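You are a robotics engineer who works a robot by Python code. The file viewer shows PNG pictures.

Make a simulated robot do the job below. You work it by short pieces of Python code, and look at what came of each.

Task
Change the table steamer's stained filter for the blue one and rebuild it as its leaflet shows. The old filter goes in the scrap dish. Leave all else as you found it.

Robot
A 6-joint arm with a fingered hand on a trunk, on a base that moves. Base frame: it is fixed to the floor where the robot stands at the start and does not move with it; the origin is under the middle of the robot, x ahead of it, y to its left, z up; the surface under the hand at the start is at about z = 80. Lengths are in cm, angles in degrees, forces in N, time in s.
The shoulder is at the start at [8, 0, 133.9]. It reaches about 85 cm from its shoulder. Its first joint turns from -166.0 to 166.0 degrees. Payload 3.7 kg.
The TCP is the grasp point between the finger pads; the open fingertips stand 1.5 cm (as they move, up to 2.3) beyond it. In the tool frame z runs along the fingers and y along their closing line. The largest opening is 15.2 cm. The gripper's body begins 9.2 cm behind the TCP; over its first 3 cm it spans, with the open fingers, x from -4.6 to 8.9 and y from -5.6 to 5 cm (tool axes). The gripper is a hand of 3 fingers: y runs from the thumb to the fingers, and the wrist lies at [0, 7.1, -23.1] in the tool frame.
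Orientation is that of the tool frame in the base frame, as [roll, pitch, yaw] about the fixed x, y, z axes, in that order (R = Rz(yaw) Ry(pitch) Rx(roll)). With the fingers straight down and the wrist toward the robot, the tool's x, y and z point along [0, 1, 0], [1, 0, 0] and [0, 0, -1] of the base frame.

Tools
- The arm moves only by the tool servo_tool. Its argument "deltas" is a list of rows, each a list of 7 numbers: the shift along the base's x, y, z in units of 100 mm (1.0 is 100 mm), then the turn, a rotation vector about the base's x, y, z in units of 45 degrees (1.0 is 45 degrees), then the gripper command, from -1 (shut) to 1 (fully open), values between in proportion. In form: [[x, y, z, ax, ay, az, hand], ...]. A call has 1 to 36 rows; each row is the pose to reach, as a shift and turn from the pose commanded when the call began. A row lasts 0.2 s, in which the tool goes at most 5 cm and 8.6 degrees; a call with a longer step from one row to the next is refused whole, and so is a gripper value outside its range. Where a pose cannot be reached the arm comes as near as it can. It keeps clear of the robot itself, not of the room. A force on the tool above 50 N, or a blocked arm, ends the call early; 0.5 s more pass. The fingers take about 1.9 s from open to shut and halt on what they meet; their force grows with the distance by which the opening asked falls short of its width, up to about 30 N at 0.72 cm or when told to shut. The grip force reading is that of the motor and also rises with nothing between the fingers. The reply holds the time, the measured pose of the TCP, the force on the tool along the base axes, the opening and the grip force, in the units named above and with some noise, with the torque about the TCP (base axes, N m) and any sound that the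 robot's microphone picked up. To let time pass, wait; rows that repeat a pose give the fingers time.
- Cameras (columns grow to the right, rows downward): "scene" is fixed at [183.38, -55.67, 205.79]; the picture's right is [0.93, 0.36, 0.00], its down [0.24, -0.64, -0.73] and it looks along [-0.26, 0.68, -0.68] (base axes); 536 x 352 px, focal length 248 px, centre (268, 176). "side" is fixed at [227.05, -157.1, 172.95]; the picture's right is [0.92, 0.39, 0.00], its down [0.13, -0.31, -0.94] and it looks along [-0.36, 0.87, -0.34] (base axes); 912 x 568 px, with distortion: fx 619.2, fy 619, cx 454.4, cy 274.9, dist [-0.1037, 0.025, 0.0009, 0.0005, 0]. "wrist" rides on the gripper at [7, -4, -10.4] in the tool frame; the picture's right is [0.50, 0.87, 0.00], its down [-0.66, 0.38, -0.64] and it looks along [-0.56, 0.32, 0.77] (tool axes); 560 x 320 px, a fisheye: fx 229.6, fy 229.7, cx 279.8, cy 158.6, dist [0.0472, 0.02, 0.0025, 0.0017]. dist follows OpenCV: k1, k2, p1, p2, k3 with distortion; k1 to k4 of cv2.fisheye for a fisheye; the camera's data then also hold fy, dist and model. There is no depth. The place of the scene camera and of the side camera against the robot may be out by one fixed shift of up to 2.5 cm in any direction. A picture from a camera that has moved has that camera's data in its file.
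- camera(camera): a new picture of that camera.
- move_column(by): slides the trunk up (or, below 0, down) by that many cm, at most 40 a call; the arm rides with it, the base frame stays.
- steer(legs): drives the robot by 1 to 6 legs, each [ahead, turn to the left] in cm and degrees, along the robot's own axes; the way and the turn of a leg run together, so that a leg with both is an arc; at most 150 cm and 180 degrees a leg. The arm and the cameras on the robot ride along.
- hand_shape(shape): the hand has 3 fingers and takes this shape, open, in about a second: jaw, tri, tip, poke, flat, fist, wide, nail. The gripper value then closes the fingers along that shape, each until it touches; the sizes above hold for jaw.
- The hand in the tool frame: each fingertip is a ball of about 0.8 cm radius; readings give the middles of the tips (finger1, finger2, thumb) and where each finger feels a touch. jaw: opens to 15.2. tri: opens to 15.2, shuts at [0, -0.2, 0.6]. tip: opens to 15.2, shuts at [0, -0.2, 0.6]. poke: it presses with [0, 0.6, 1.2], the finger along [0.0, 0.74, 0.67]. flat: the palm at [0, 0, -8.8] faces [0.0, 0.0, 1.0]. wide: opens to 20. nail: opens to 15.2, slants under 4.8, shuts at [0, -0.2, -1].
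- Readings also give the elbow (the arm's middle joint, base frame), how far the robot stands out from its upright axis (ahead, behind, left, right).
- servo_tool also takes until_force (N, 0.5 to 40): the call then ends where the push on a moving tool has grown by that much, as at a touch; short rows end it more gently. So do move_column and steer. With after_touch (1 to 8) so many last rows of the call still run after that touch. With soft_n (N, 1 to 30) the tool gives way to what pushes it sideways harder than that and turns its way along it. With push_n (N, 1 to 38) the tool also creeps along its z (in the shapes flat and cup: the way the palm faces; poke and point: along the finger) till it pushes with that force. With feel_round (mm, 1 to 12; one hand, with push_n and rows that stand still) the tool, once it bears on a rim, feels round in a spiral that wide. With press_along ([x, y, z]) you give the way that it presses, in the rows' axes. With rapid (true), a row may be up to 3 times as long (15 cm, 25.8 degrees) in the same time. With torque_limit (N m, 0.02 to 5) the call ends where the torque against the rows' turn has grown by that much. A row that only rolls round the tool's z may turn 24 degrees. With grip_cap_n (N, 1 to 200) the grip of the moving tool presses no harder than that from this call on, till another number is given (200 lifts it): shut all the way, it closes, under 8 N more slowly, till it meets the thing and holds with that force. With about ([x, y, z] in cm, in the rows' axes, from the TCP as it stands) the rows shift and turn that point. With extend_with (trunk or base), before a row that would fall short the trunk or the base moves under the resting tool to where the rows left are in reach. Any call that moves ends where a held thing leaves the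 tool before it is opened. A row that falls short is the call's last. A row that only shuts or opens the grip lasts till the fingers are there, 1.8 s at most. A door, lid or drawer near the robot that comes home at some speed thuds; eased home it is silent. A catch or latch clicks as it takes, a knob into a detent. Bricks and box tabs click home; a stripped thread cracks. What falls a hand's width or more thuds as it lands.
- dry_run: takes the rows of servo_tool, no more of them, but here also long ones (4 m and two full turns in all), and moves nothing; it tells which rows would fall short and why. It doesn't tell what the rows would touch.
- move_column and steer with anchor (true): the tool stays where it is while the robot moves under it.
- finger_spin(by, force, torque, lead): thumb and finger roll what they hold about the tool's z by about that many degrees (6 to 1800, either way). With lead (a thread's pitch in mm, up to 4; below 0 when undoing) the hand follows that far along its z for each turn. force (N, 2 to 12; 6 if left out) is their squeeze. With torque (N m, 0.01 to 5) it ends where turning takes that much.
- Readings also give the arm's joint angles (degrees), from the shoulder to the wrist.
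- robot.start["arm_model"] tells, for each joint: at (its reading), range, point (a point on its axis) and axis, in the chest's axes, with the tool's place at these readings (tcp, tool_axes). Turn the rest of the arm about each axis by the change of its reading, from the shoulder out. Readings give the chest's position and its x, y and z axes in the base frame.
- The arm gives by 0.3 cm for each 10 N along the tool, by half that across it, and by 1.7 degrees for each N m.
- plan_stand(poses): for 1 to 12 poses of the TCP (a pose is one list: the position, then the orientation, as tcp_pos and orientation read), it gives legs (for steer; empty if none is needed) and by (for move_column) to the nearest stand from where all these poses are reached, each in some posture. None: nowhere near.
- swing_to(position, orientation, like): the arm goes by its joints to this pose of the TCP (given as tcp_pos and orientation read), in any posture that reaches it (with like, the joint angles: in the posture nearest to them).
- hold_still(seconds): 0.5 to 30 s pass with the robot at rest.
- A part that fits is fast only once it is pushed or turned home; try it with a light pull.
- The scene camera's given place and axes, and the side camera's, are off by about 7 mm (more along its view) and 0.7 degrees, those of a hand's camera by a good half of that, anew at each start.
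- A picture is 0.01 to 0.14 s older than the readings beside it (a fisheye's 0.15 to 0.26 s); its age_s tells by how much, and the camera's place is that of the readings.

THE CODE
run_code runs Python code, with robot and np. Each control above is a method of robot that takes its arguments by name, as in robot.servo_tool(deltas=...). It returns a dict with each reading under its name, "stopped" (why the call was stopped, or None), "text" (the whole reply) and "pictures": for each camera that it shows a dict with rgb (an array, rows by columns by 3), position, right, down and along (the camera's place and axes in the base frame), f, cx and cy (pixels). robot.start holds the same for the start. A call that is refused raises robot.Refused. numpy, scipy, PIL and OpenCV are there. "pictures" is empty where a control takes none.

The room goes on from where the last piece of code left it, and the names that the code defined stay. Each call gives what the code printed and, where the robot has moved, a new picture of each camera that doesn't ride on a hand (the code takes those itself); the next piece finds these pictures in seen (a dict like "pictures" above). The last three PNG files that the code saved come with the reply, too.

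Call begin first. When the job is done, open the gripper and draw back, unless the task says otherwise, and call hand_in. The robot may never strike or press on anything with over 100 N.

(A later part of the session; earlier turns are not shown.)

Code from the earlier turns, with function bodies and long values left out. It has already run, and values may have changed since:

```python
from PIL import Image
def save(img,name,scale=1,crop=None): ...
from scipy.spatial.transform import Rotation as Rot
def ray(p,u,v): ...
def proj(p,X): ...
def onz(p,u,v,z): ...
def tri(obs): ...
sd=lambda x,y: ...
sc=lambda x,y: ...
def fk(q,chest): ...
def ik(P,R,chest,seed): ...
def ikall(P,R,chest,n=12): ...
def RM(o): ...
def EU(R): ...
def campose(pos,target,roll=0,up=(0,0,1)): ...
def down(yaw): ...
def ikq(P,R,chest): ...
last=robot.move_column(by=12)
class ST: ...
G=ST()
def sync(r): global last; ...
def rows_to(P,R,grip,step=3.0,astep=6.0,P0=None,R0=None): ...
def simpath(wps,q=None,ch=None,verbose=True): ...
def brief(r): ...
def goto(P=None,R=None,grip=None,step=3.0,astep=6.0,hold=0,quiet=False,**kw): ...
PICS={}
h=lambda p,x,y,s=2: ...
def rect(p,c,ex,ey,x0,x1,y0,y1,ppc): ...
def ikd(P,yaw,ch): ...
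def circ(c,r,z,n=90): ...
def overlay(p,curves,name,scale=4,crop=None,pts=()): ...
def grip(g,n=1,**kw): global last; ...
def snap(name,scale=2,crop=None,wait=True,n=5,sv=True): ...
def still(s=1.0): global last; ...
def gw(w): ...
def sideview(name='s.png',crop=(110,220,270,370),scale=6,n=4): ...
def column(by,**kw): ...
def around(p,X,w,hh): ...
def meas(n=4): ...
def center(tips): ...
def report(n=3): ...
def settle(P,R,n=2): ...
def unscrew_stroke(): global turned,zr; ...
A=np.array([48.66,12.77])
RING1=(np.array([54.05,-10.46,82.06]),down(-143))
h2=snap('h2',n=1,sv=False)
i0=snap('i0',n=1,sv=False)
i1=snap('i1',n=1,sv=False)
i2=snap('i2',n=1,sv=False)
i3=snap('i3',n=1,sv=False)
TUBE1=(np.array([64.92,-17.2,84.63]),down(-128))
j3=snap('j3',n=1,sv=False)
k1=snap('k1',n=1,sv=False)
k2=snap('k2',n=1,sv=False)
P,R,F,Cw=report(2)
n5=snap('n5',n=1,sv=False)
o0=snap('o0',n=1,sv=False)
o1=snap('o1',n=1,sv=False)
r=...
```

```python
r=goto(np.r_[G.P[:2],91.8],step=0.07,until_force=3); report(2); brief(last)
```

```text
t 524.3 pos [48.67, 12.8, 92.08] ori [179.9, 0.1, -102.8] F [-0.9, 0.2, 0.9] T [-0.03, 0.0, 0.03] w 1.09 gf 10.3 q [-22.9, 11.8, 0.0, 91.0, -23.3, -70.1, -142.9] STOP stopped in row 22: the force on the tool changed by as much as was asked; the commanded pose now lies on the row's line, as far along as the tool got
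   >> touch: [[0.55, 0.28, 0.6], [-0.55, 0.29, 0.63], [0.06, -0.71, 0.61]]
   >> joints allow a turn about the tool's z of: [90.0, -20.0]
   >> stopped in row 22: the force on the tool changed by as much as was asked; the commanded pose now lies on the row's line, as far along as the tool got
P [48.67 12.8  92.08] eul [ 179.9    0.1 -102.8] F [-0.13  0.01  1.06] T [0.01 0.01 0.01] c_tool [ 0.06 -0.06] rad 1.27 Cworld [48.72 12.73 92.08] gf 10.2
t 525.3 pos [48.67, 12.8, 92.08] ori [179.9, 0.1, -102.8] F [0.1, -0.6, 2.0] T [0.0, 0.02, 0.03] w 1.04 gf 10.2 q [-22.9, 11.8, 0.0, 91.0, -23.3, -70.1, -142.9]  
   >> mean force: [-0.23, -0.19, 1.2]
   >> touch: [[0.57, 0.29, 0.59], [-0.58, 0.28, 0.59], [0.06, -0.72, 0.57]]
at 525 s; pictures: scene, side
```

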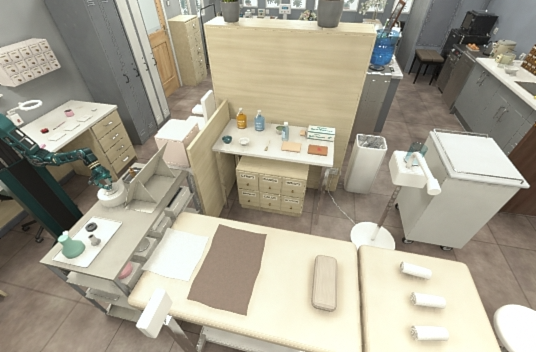

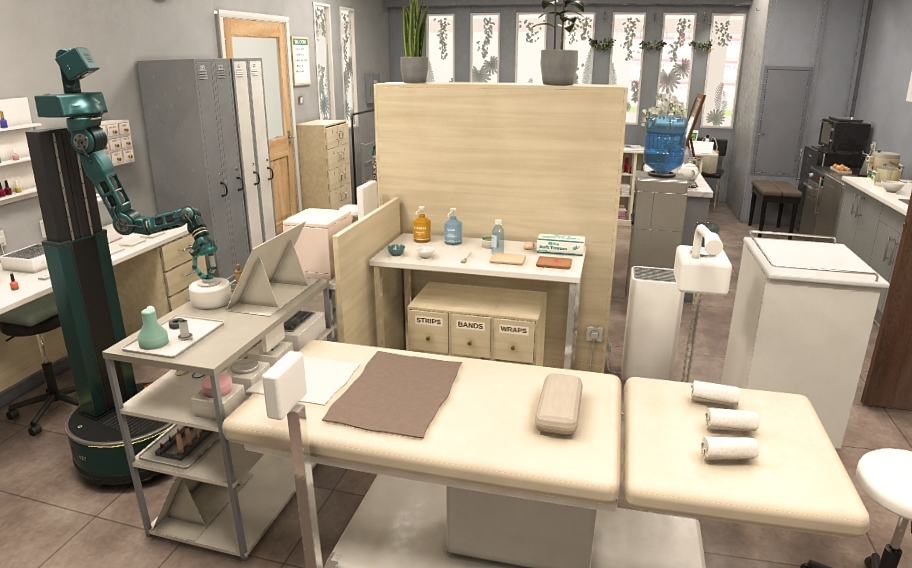

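```python
grip(gw(1.7),3); brief(last)
goto(G.P+[0,0,0.6],step=0.2,quiet=True); goto(G.P+[0,0,1.5],step=0.5,grip=gw(4),quiet=True)
sync(still(0.5)); goto(np.r_[A,97],down(-103),grip=gw(9),quiet=True); p1=snap('p1',n=1,sv=False)
goto([50,6,98],down(-110),quiet=True); p2=snap('p2',n=1,sv=False)
cs=[circ(A,0.68,91.95,40)]
Image.fromarray(np.vstack([np.hstack([overlay(q,cs,None,7,around(q,np.r_[A,90],70,80)) for q in qq]) for qq in ((k2,p1),(k1,p2))])).save('o.png')
```

```text
t 526.9 pos [48.67, 12.8, 92.06] ori [179.9, 0.1, -102.8] F [-0.5, 0.3, 0.3] T [-0.02, 0.0, -0.01] w 1.47 gf 0.0 q [-22.9, 11.8, 0.0, 90.9, -23.3, -70.1, -142.9]  
   >> mean force: [-0.06, 0.0, 0.79]
   >> touch: [-, -, [-0.23, -1.7, 1.3]]
   >> joints allow a turn about the tool's z of: [90.0, -20.0]
at 532 s; pictures: scene, side, o.png
```

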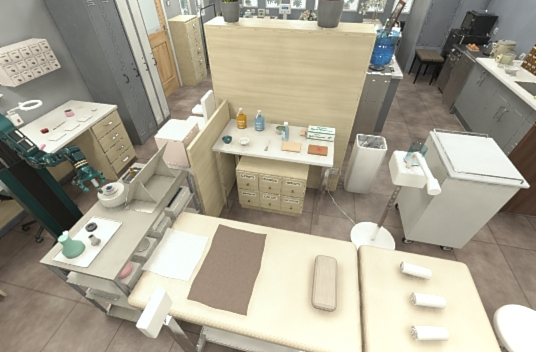

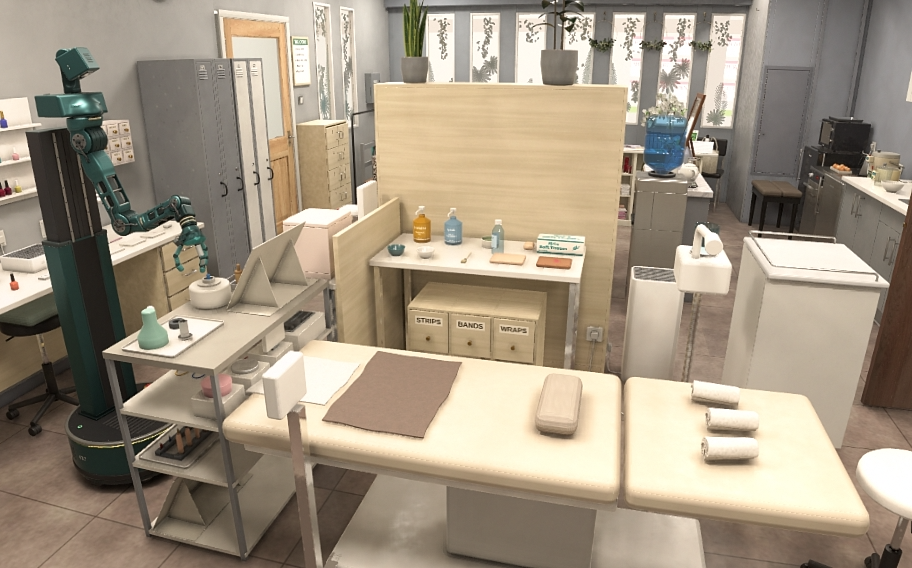

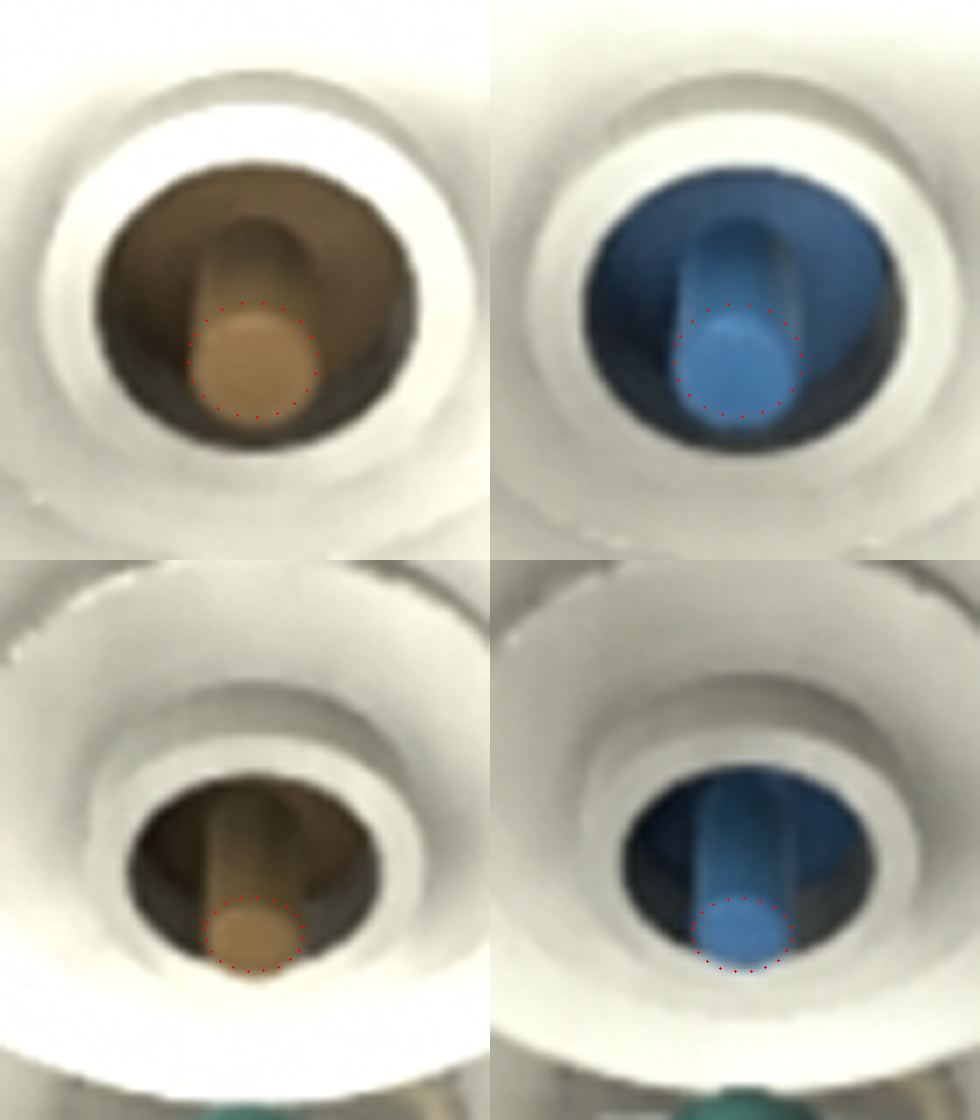

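```python
goto([54,-5,102],down(-120),grip=gw(4.2),quiet=True); column(-5); sync(still(0.5))
goto([62,-15,103],down(-128),quiet=True); column(-8); sync(still(0.5)); print(last['chest position'])
TP=TUBE1[0][:2]
goto(np.r_[TP,95.6],down(-128),quiet=True); q0_=snap('q0',n=1,sv=False)
goto(np.r_[TP,89],step=1.2,quiet=True); sync(still(0.5))
goto(np.r_[TP,84.65],down(-128),step=0.4,until_force=2.5,quiet=True); settle(np.r_[TP,84.65],down(-128)); report(1)
q1_=snap('q1',n=1,sv=False)
Image.fromarray(np.hstack([overlay(q,[],None,6,(220,70,340,220)) for q in (j3,q1_)])).save('o.png')
```

```text
[-0.05, 0.08, 132.39]
P [ 65.18 -17.2   84.58] eul [ 179.3   -0.2 -128.2] F [0.31 0.12 0.17] T [0.03 0.01 0.  ] c_tool [-0.05 -0.03] rad 2.89 Cworld [ 65.24 -17.18  84.58] gf 0.0
at 548 s; pictures: scene, side, o.png
```

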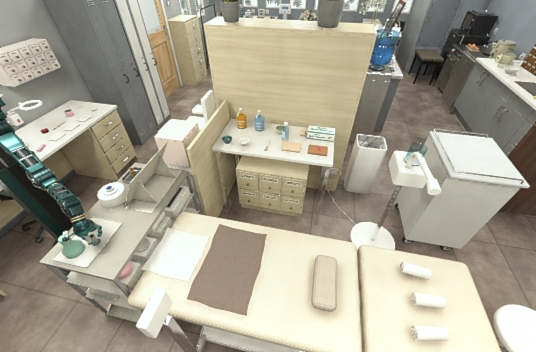

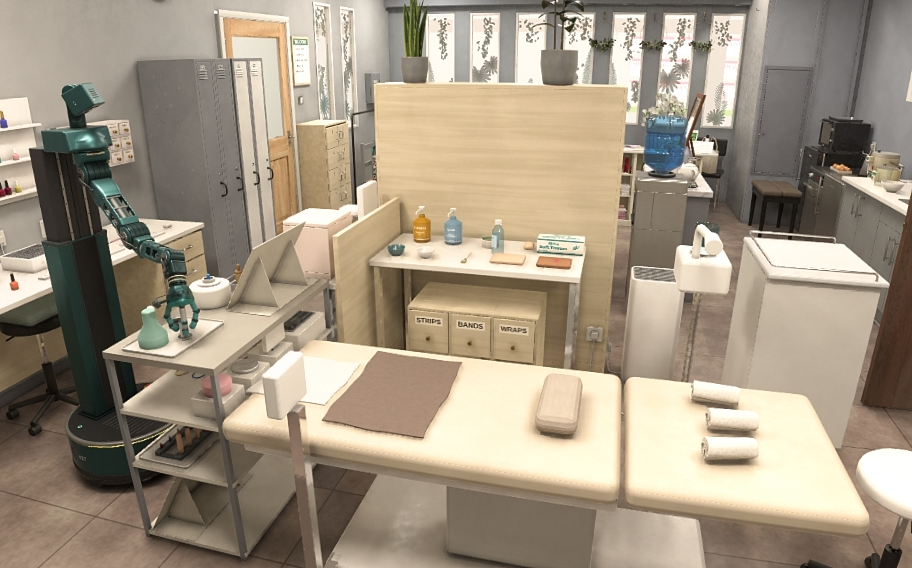

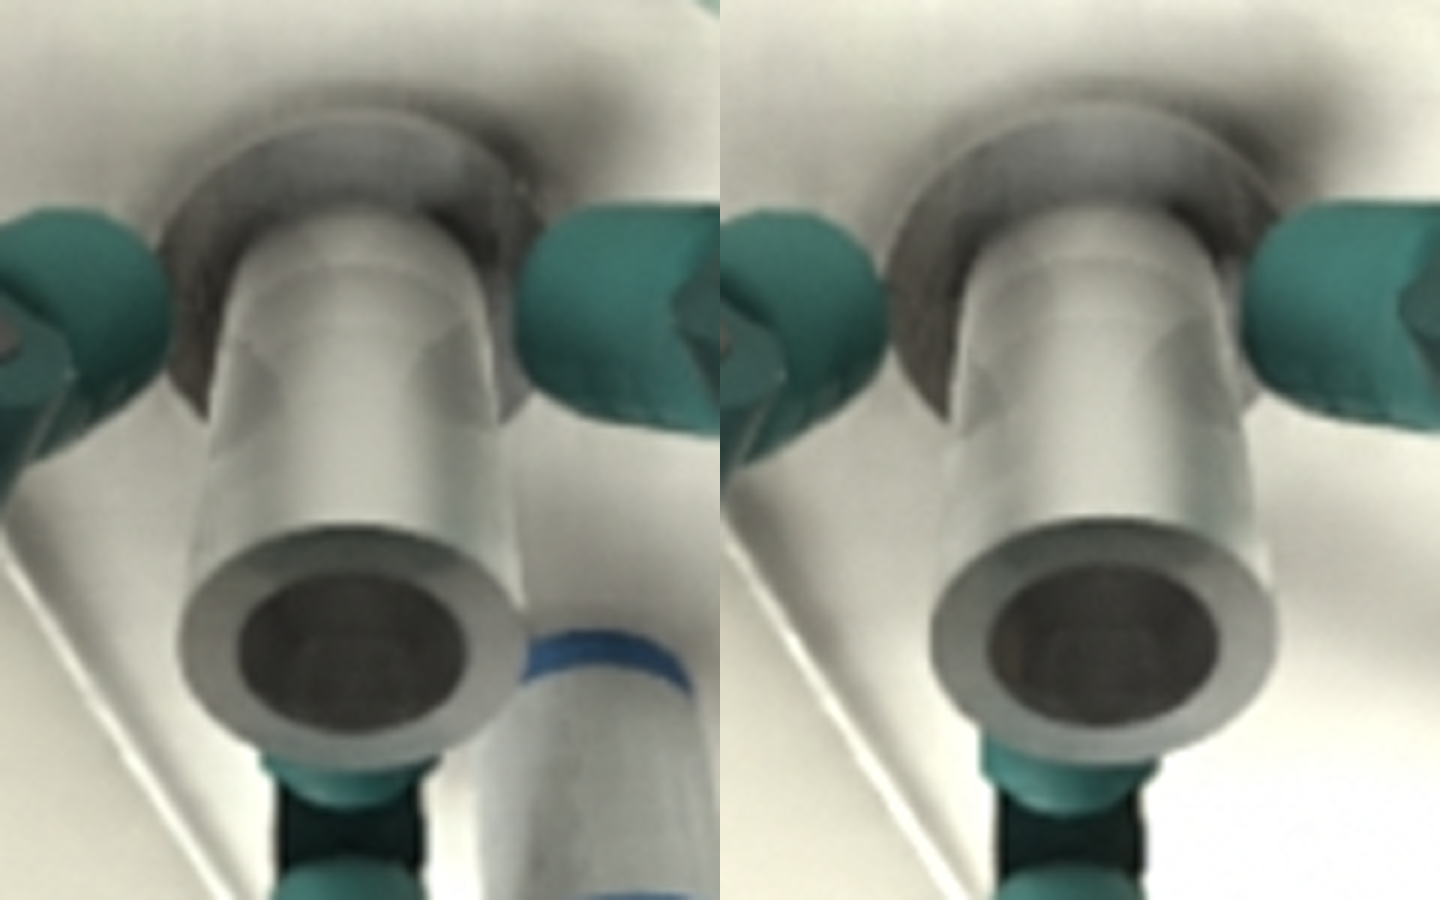

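```python
def settle2(P,R,tol=0.09,atol=0.3,n=6):
    for i in range(n):
        r=still(0.5); Pm=np.array(r['tcp_pos']); Rm=RM(r['orientation'])
        e=np.array(P)-Pm; rv=Rot.from_matrix(R@Rm.T).as_rotvec(degrees=True)
        if np.linalg.norm(e[:2])<tol and abs(e[2])<1.5*tol and np.linalg.norm(rv[:2])<atol: break
        if i==n-1: break
        row=[float(x) for x in np.r_[0.7*e/10,0.7*rv/45,G.grip]]
        robot.servo_tool(deltas=[row,row])
    G.P,G.R=Pm,Rm
    print('settled after',i,'err',e,rv)
settle2(np.r_[TP,84.63],down(-128))
grip(gw(3.3),2); grip(-1,3,grip_cap_n=4); grip(-1,3,grip_cap_n=10); P,R,F,Cw=report(2); sync(last)
r=goto(G.P+[0,0,2],step=0.3,until_force=4,quiet=True); report(1)
q2_=snap('q2',n=1,sv=False)
Image.fromarray(np.hstack([overlay(q,[],None,6,(220,70,340,220)) for q in (i3,q2_)])).save('o.png')
```

```text
settled after 1 err [-0.08  0.04  0.05] [0.14 0.02 0.2 ]
P [ 65.   -17.24  84.55] eul [-179.9   -0.1 -128.2] F [ 0.01 -0.2   0.15] T [0.   0.01 0.  ] c_tool [0.01 0.04] rad 1.96 Cworld [ 64.96 -17.22  84.55] gf 9.3
P [ 64.98 -17.28  86.61] eul [ 180.    -0.1 -128.2] F [ 0.21 -0.11 -1.15] T [ 0.   -0.02  0.  ] c_tool [0.01 0.  ] rad 1.98 Cworld [ 64.97 -17.29  86.61] gf 10.2
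at 556 s; pictures: scene, side, o.png
```

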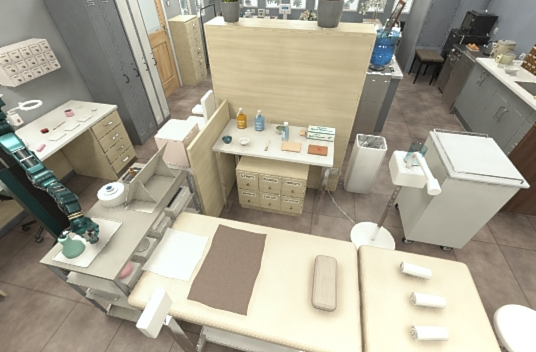

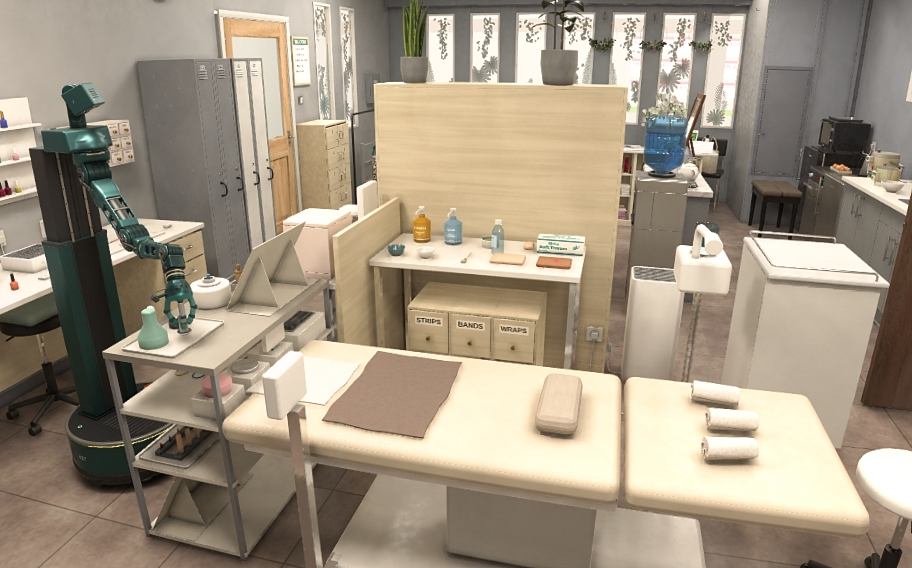

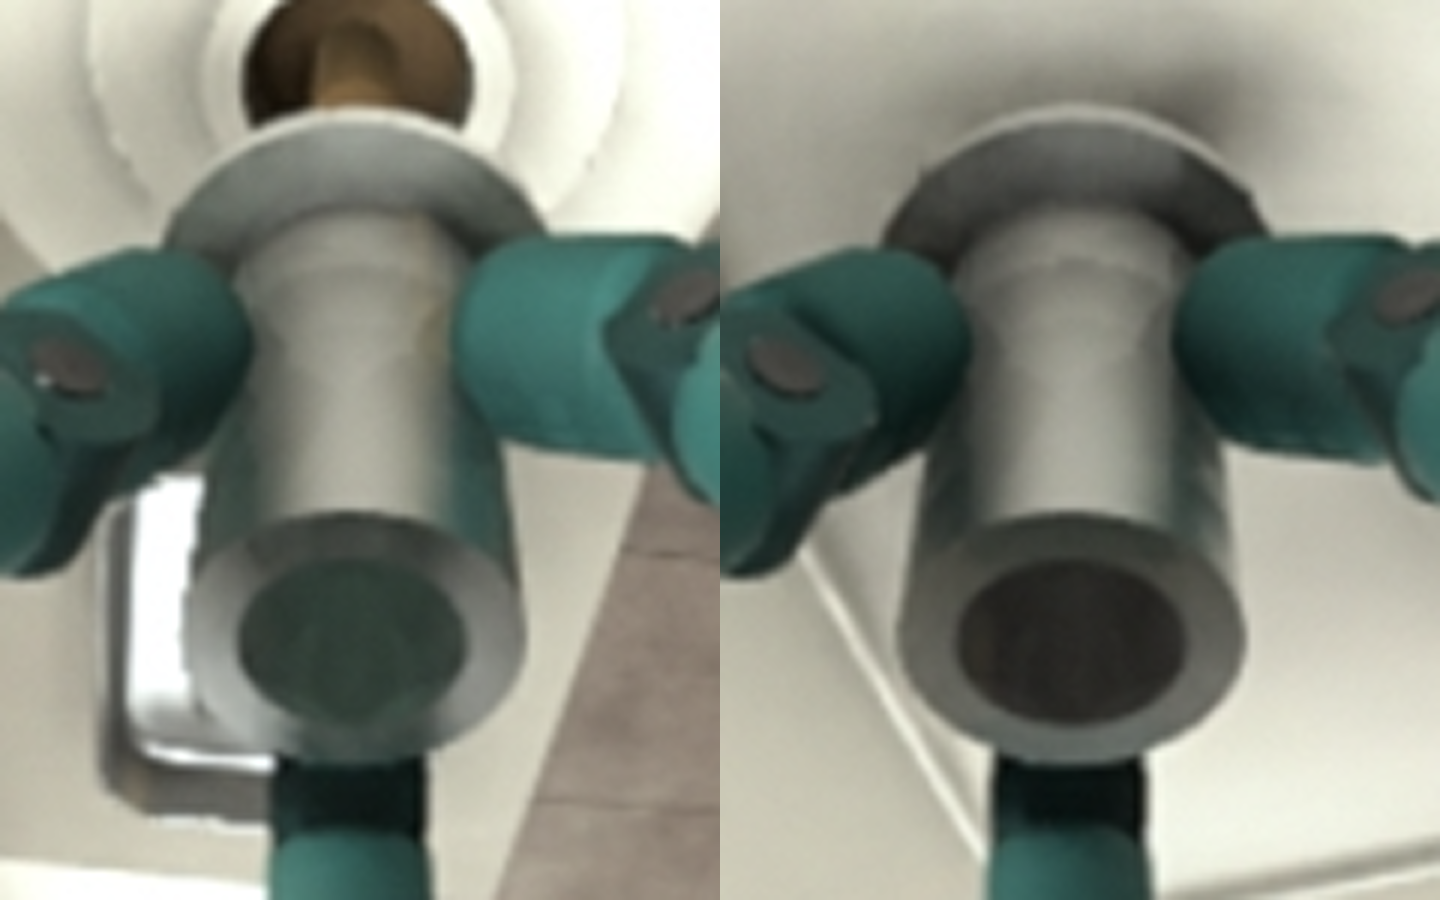

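```python
goto(G.P+[0,0,9],step=1.5,quiet=True); column(7); sync(still(0.5))
goto([55,-4,103],down(-118),step=2,astep=4,quiet=True); column(6); sync(still(0.5))
goto(np.r_[A,104],down(-103),step=2,astep=4,quiet=True); sync(still(0.5))
goto(np.r_[A,97.5],down(-103),step=0.8,quiet=True)
settle2(np.r_[A,97.3],down(-103))
r=goto(np.r_[A,96],step=0.12,until_force=2,quiet=True); print(r['stopped']); report(1)
s0=snap('s0',n=1,sv=False)
Image.fromarray(np.hstack([overlay(q,[],None,8,(225,30,335,130)) for q in (i2,s0)])).save('o.png')
```

```text
settled after 2 err [-0.05  0.    0.  ] [ 0.15 -0.24 -0.1 ]
None
P [48.69 12.81 96.03] eul [ 179.8   -0.2 -102.9] F [ 0.16 -0.33 -1.18] T [ 0.01  0.01 -0.02] c_tool [0.01 0.15] rad 1.95 Cworld [48.55 12.83 96.03] gf 9.6
at 577 s; pictures: scene, side, o.png
```

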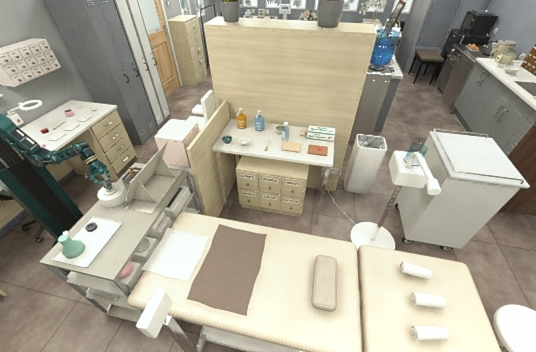

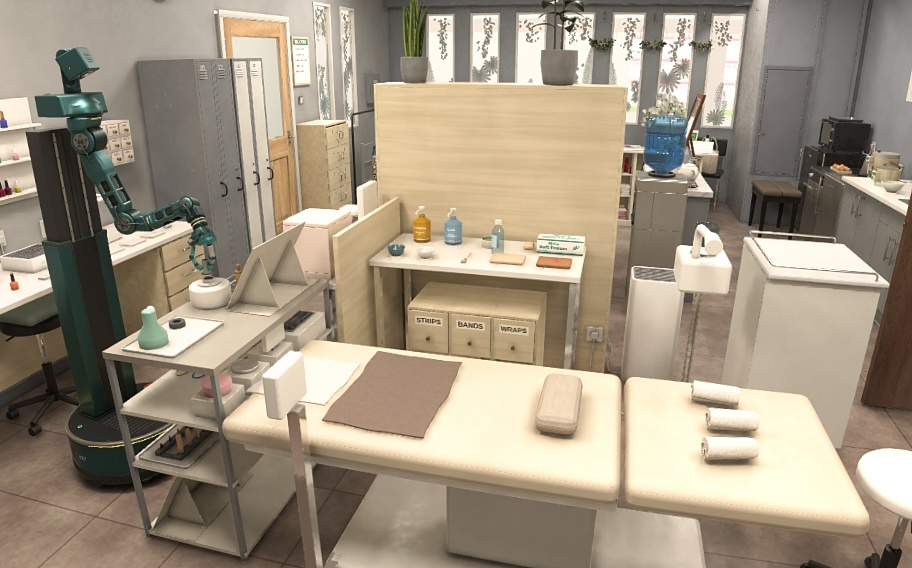

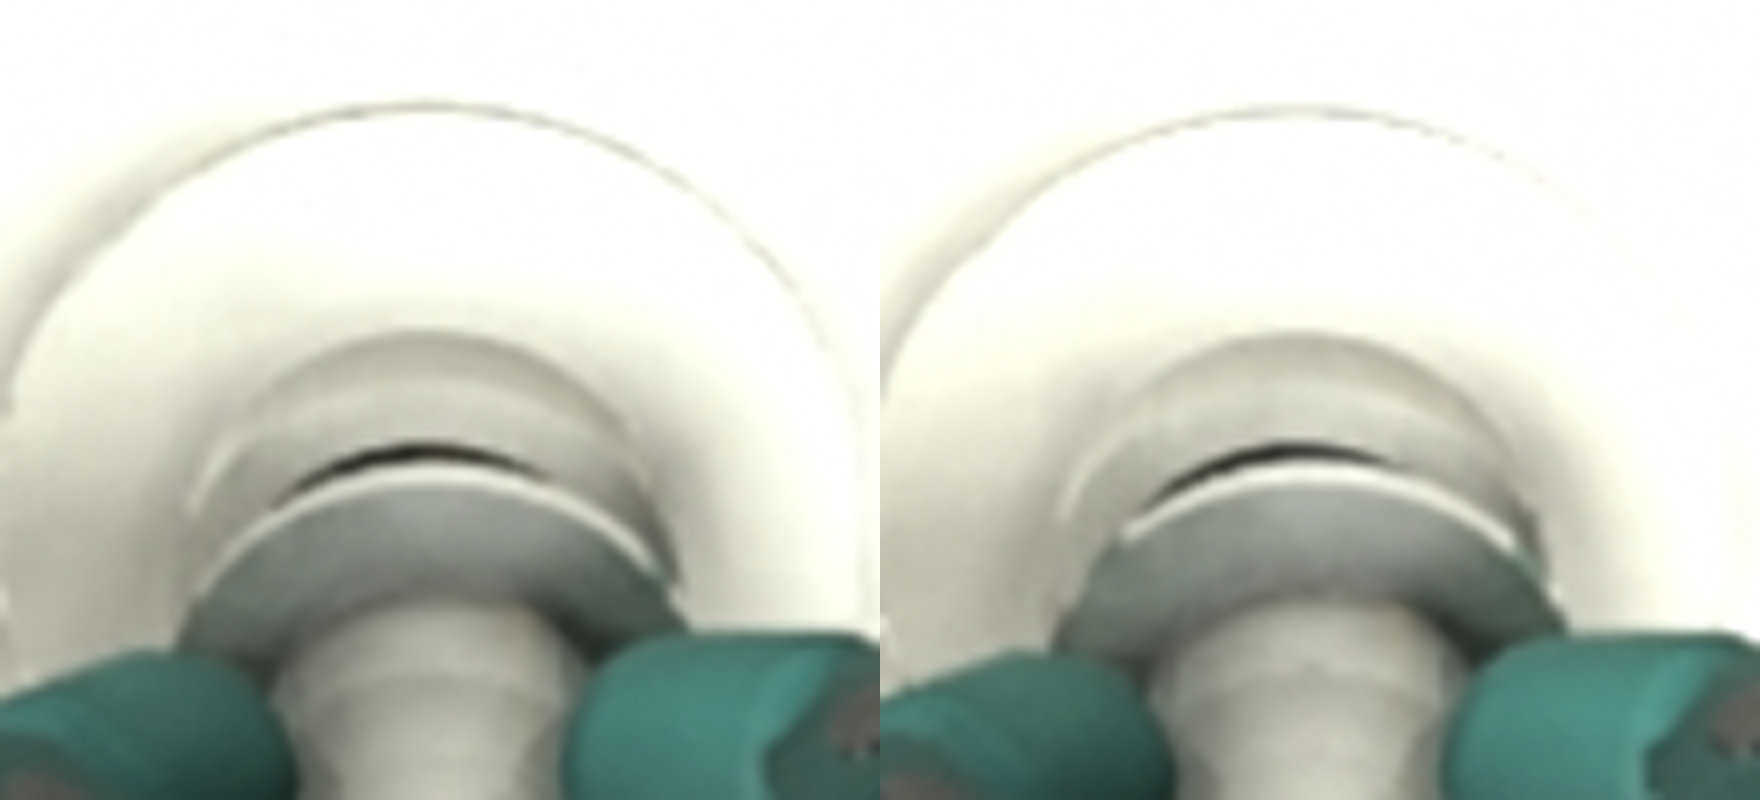

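```python
sync(last)
goto(G.P+[0.10,0.01,-1.0],step=0.15,until_force=2,quiet=True); report(1)
r=goto(G.P+[0,0,-0.9],step=0.06,until_force=2.5); report(1)
s1=snap('s1',n=1,sv=False)
Image.fromarray(np.hstack([overlay(q,[],None,8,(225,40,335,140)) for q in (i1,s1)])).save('o.png')
```

```text
P [48.55 12.73 95.15] eul [ 179.8   -0.2 -102.9] F [ 0.16 -0.27 -1.28] T [ 0.05 -0.01 -0.02] c_tool [-0.06  0.19] rad 1.99 Cworld [48.38 12.83 95.15] gf 9.8
t 582.8 pos [48.75, 12.8, 94.38] ori [179.8, -0.2, -102.9] F [0.7, 0.0, -0.1] T [0.0, -0.04, 0.03] w 2.52 gf 10.0 q [-23.0, 12.5, 0.0, 94.9, -23.1, -74.7, -144.6] STOP stopped in row 16: the force on the tool changed by as much as was asked; the commanded pose now lies on the row's line, as far along as the tool got
   >> touch: [[1.26, 0.75, 0.44], [-1.28, 0.65, 0.64], [-0.02, -1.46, 0.61]]
   >> joints allow a turn about the tool's z of: [80.0, -20.0]
   >> stopped in row 16: the force on the tool changed by as much as was asked; the commanded pose now lies on the row's line, as far along as the tool got
P [48.75 12.81 94.38] eul [ 179.8   -0.2 -102.9] F [0.01 0.07 0.53] T [-0.02 -0.02 -0.01] c_tool [-0.06  0.19] rad 1.99 Cworld [48.58 12.91 94.38] gf 10.1
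at 584 s; pictures: scene, side, o.png
```

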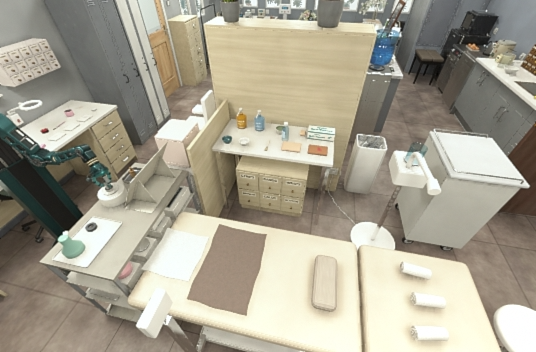

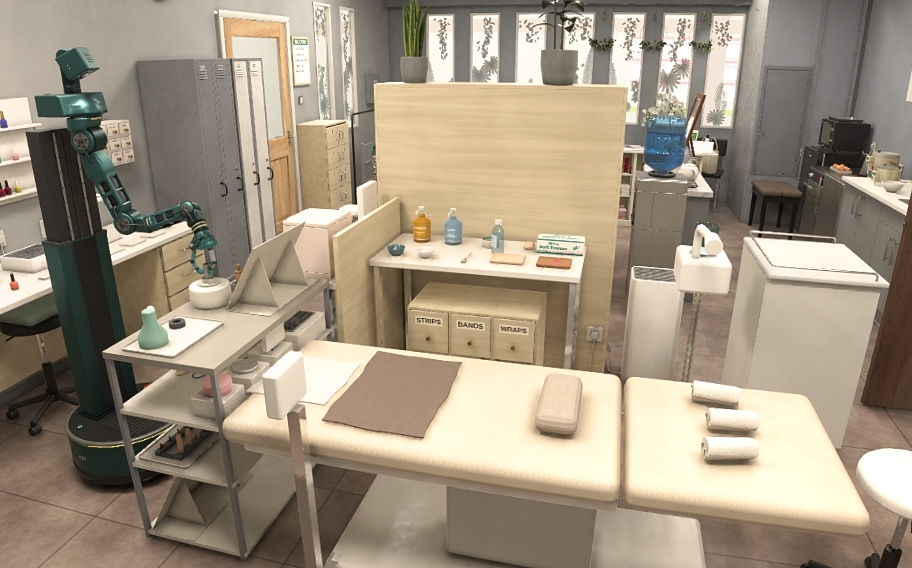

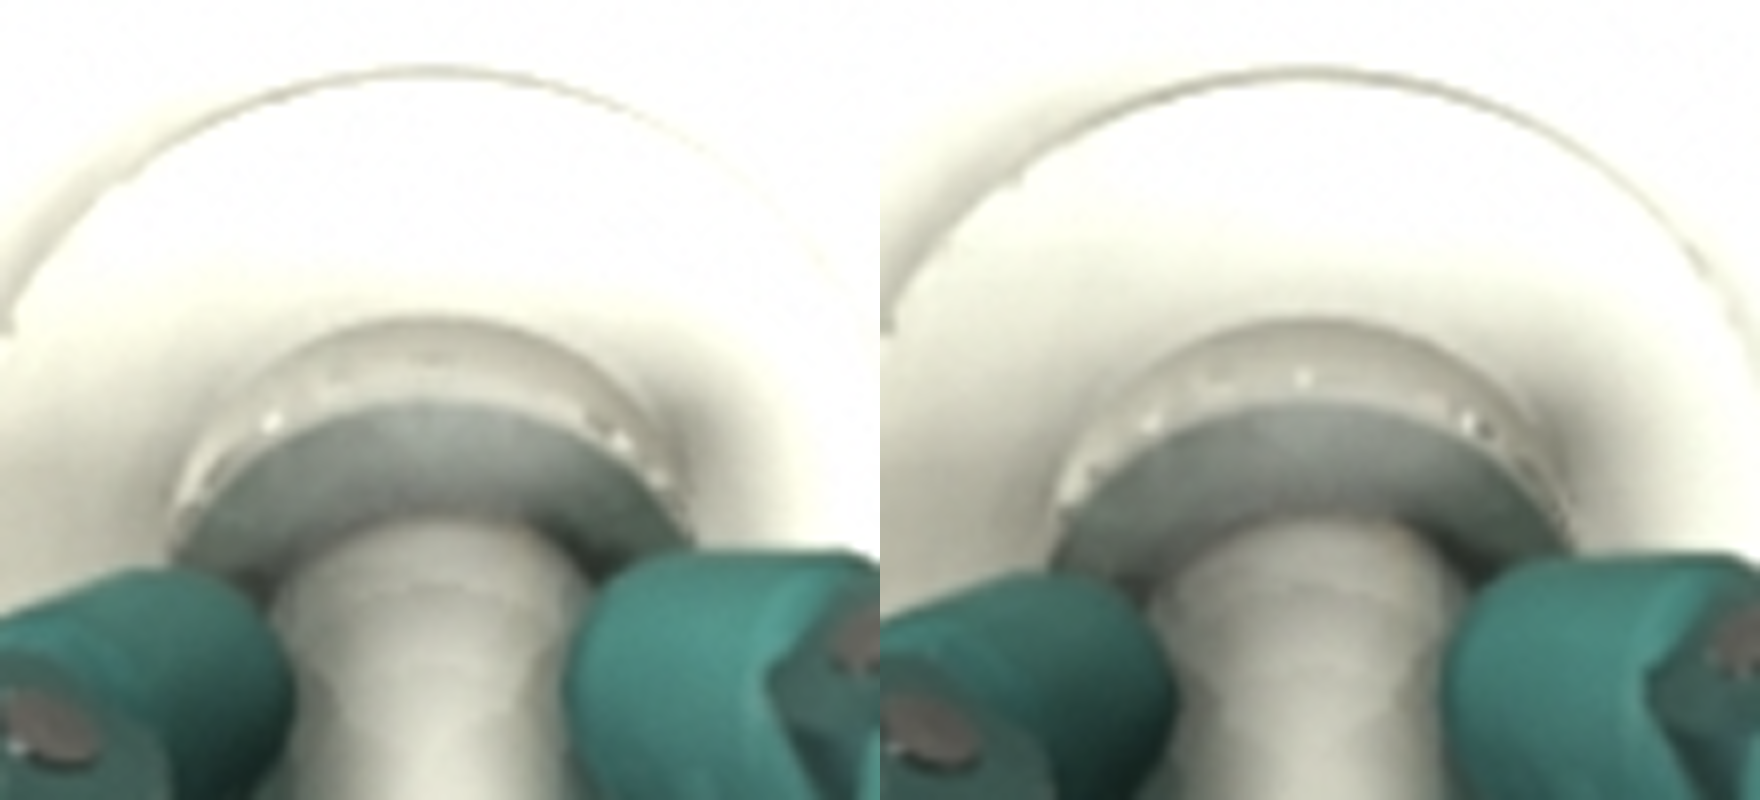

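```python
grip(gw(3.1),2); grip(gw(4.5),2); s2=snap('s2',n=1,sv=False)
grip(gw(9),2)
goto(R=down(-175),quiet=True); s3=snap('s3',n=1,sv=False)
goto(R=down(-90),quiet=True); s4=snap('s4',n=1,sv=False)
Image.fromarray(np.vstack([np.hstack([overlay(q,[],None,9,(233,65,323,150)) for q in qq]) for qq in ((i0,s2),(s3,s4))])).save('o.png')
```

```text
at 595 s; pictures: scene, side, o.png
```

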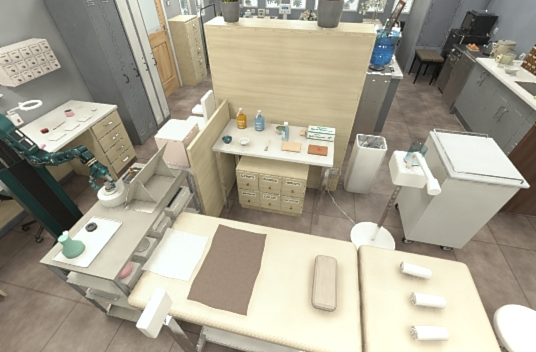

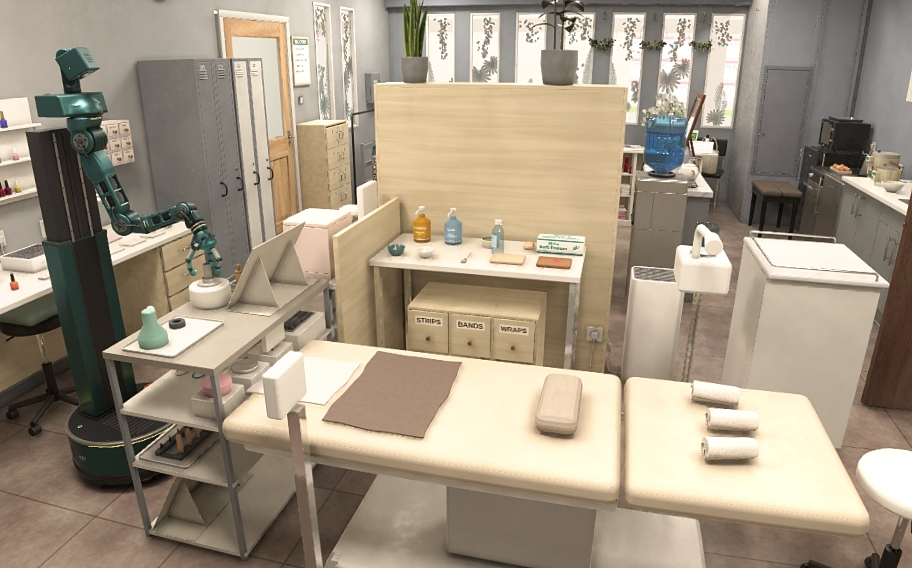

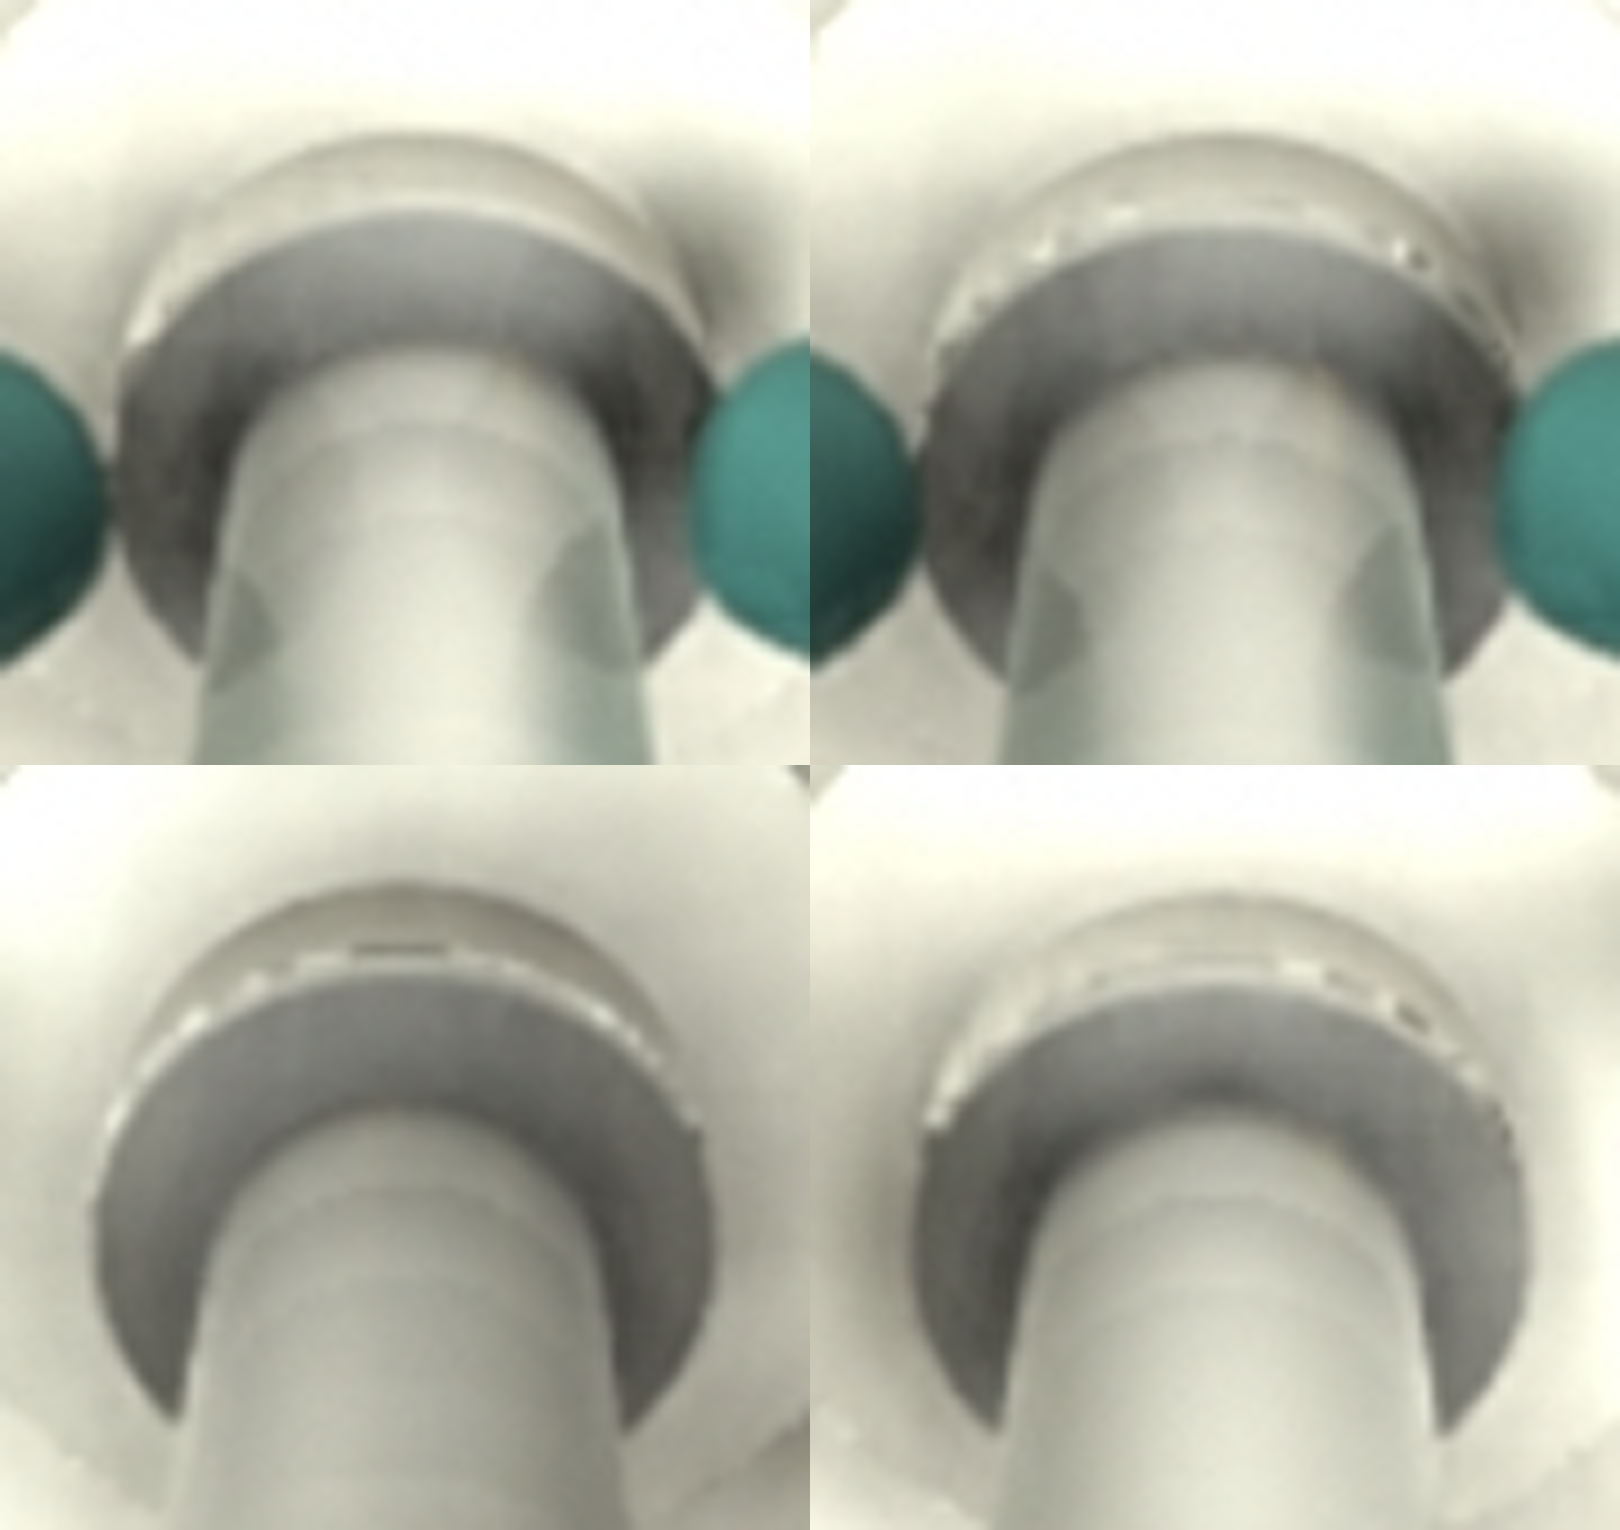

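```python
sync(still(0.5))
goto(np.r_[A,101],down(-103),step=1.5,quiet=True)
RP=RING1[0][:2]
goto(np.r_[RP,101],down(-143),grip=gw(7),quiet=True); column(-7); sync(still(0.5))
goto(np.r_[RP,85],down(-143),step=1.5,quiet=True); settle2(np.r_[RP,85],down(-143))
r=goto(np.r_[RP,82.12],step=0.25,until_force=2.5,quiet=True); print(r['stopped']); settle2(np.r_[RP,82.12],down(-143))
t0=snap('t0',n=1,sv=False)
Image.fromarray(np.hstack([overlay(q,[],None,5,(200,70,360,220)) for q in (h2,t0)])).save('o.png')
```

```text
settled after 2 err [ 0.02  0.02 -0.07] [0.  0.  0.2]
None
settled after 1 err [-0.08  0.   -0.07] [-0.2  0.1 -0.2]
at 610 s; pictures: scene, side, o.png
```

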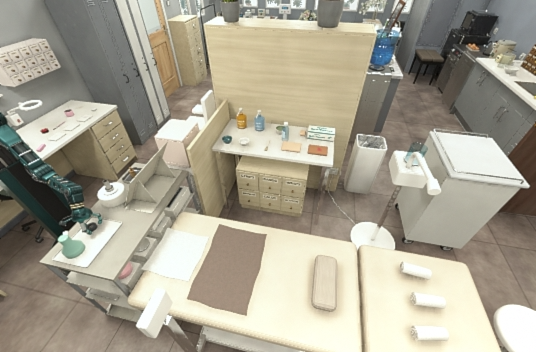

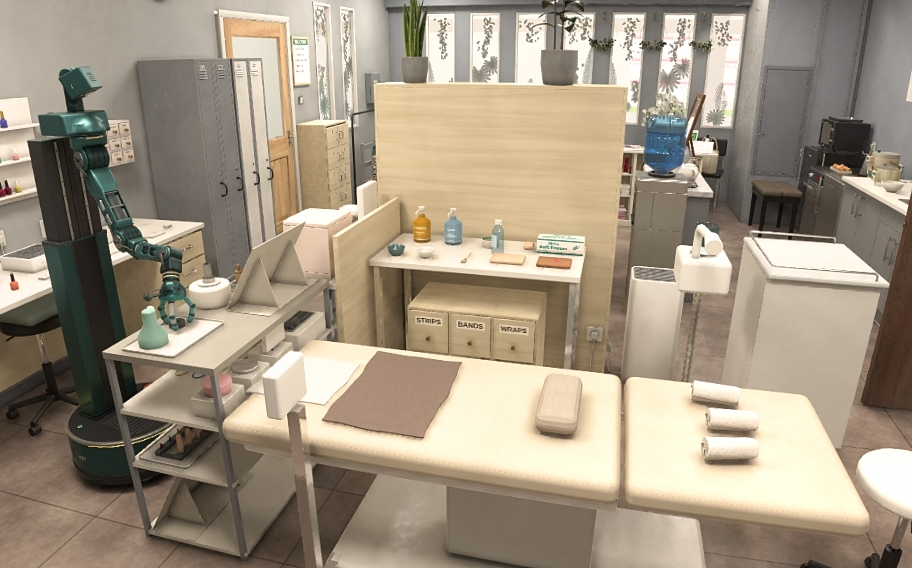

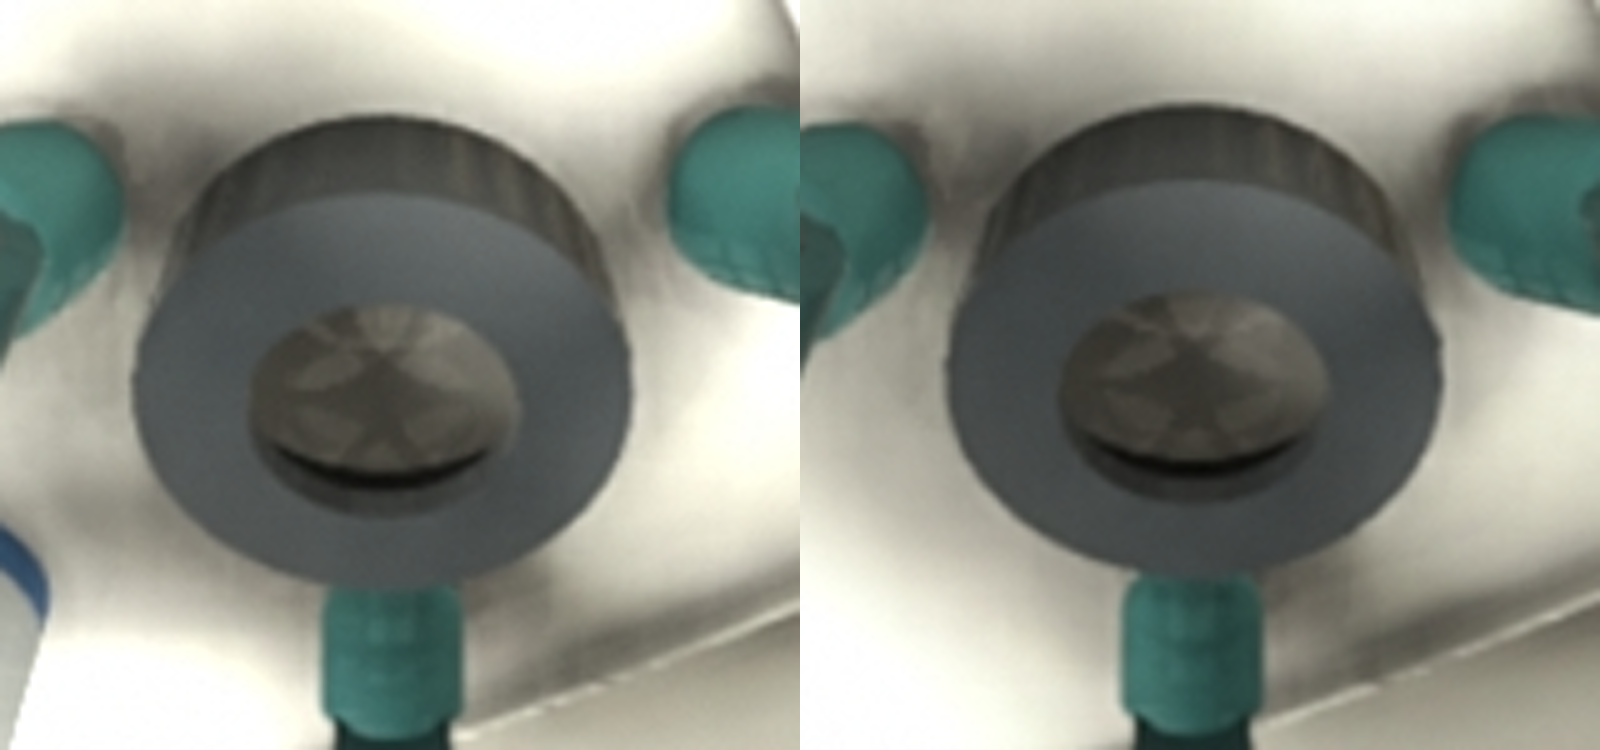

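```python
grip(gw(6.1),2); grip(-1,3,grip_cap_n=5); grip(-1,3,grip_cap_n=14); report(2); sync(last)
goto(G.P+[0,0,2],step=0.3,until_force=4,quiet=True); report(1)
goto(G.P+[0,0,11],step=2,quiet=True); column(7); sync(still(0.5))
goto(np.r_[A,102],down(-92),step=2,astep=4,quiet=True)
goto(np.r_[A,99],down(-92),step=0.6,quiet=True)
settle2(np.r_[48.66,12.72,98.2],down(-92)); report(1)
u0=snap('u0',n=1,sv=False)
Image.fromarray(np.hstack([overlay(q,[],None,6,(210,55,350,205)) for q in (PICS['ringup98'],u0)])).save('o.png')
```

```text
P [ 54.13 -10.46  82.18] eul [ 179.9    0.2 -142.8] F [ 0.22  0.03 -0.15] T [-0.02  0.01  0.01] c_tool [0.04 0.03] rad 3.38 Cworld [ 54.08 -10.46  82.18] gf 14.1
P [ 53.97 -10.54  84.15] eul [ 179.9    0.1 -142.8] F [ 0.14  0.55 -0.21] T [0.06 0.02 0.05] c_tool [0.04 0.03] rad 3.38 Cworld [ 53.92 -10.54  84.15] gf 13.8
settled after 5 err [-0.04  0.09 -0.09] [0.11 0.3  0.2 ]
P [48.7  12.63 98.29] eul [-179.7   -0.1  -92.2] F [ 0.21  0.13 -0.1 ] T [-0.02  0.02  0.01] c_tool [-0.   -0.03] rad 3.37 Cworld [48.73 12.63 98.29] gf 14.0
at 632 s; pictures: scene, side, o.png
```

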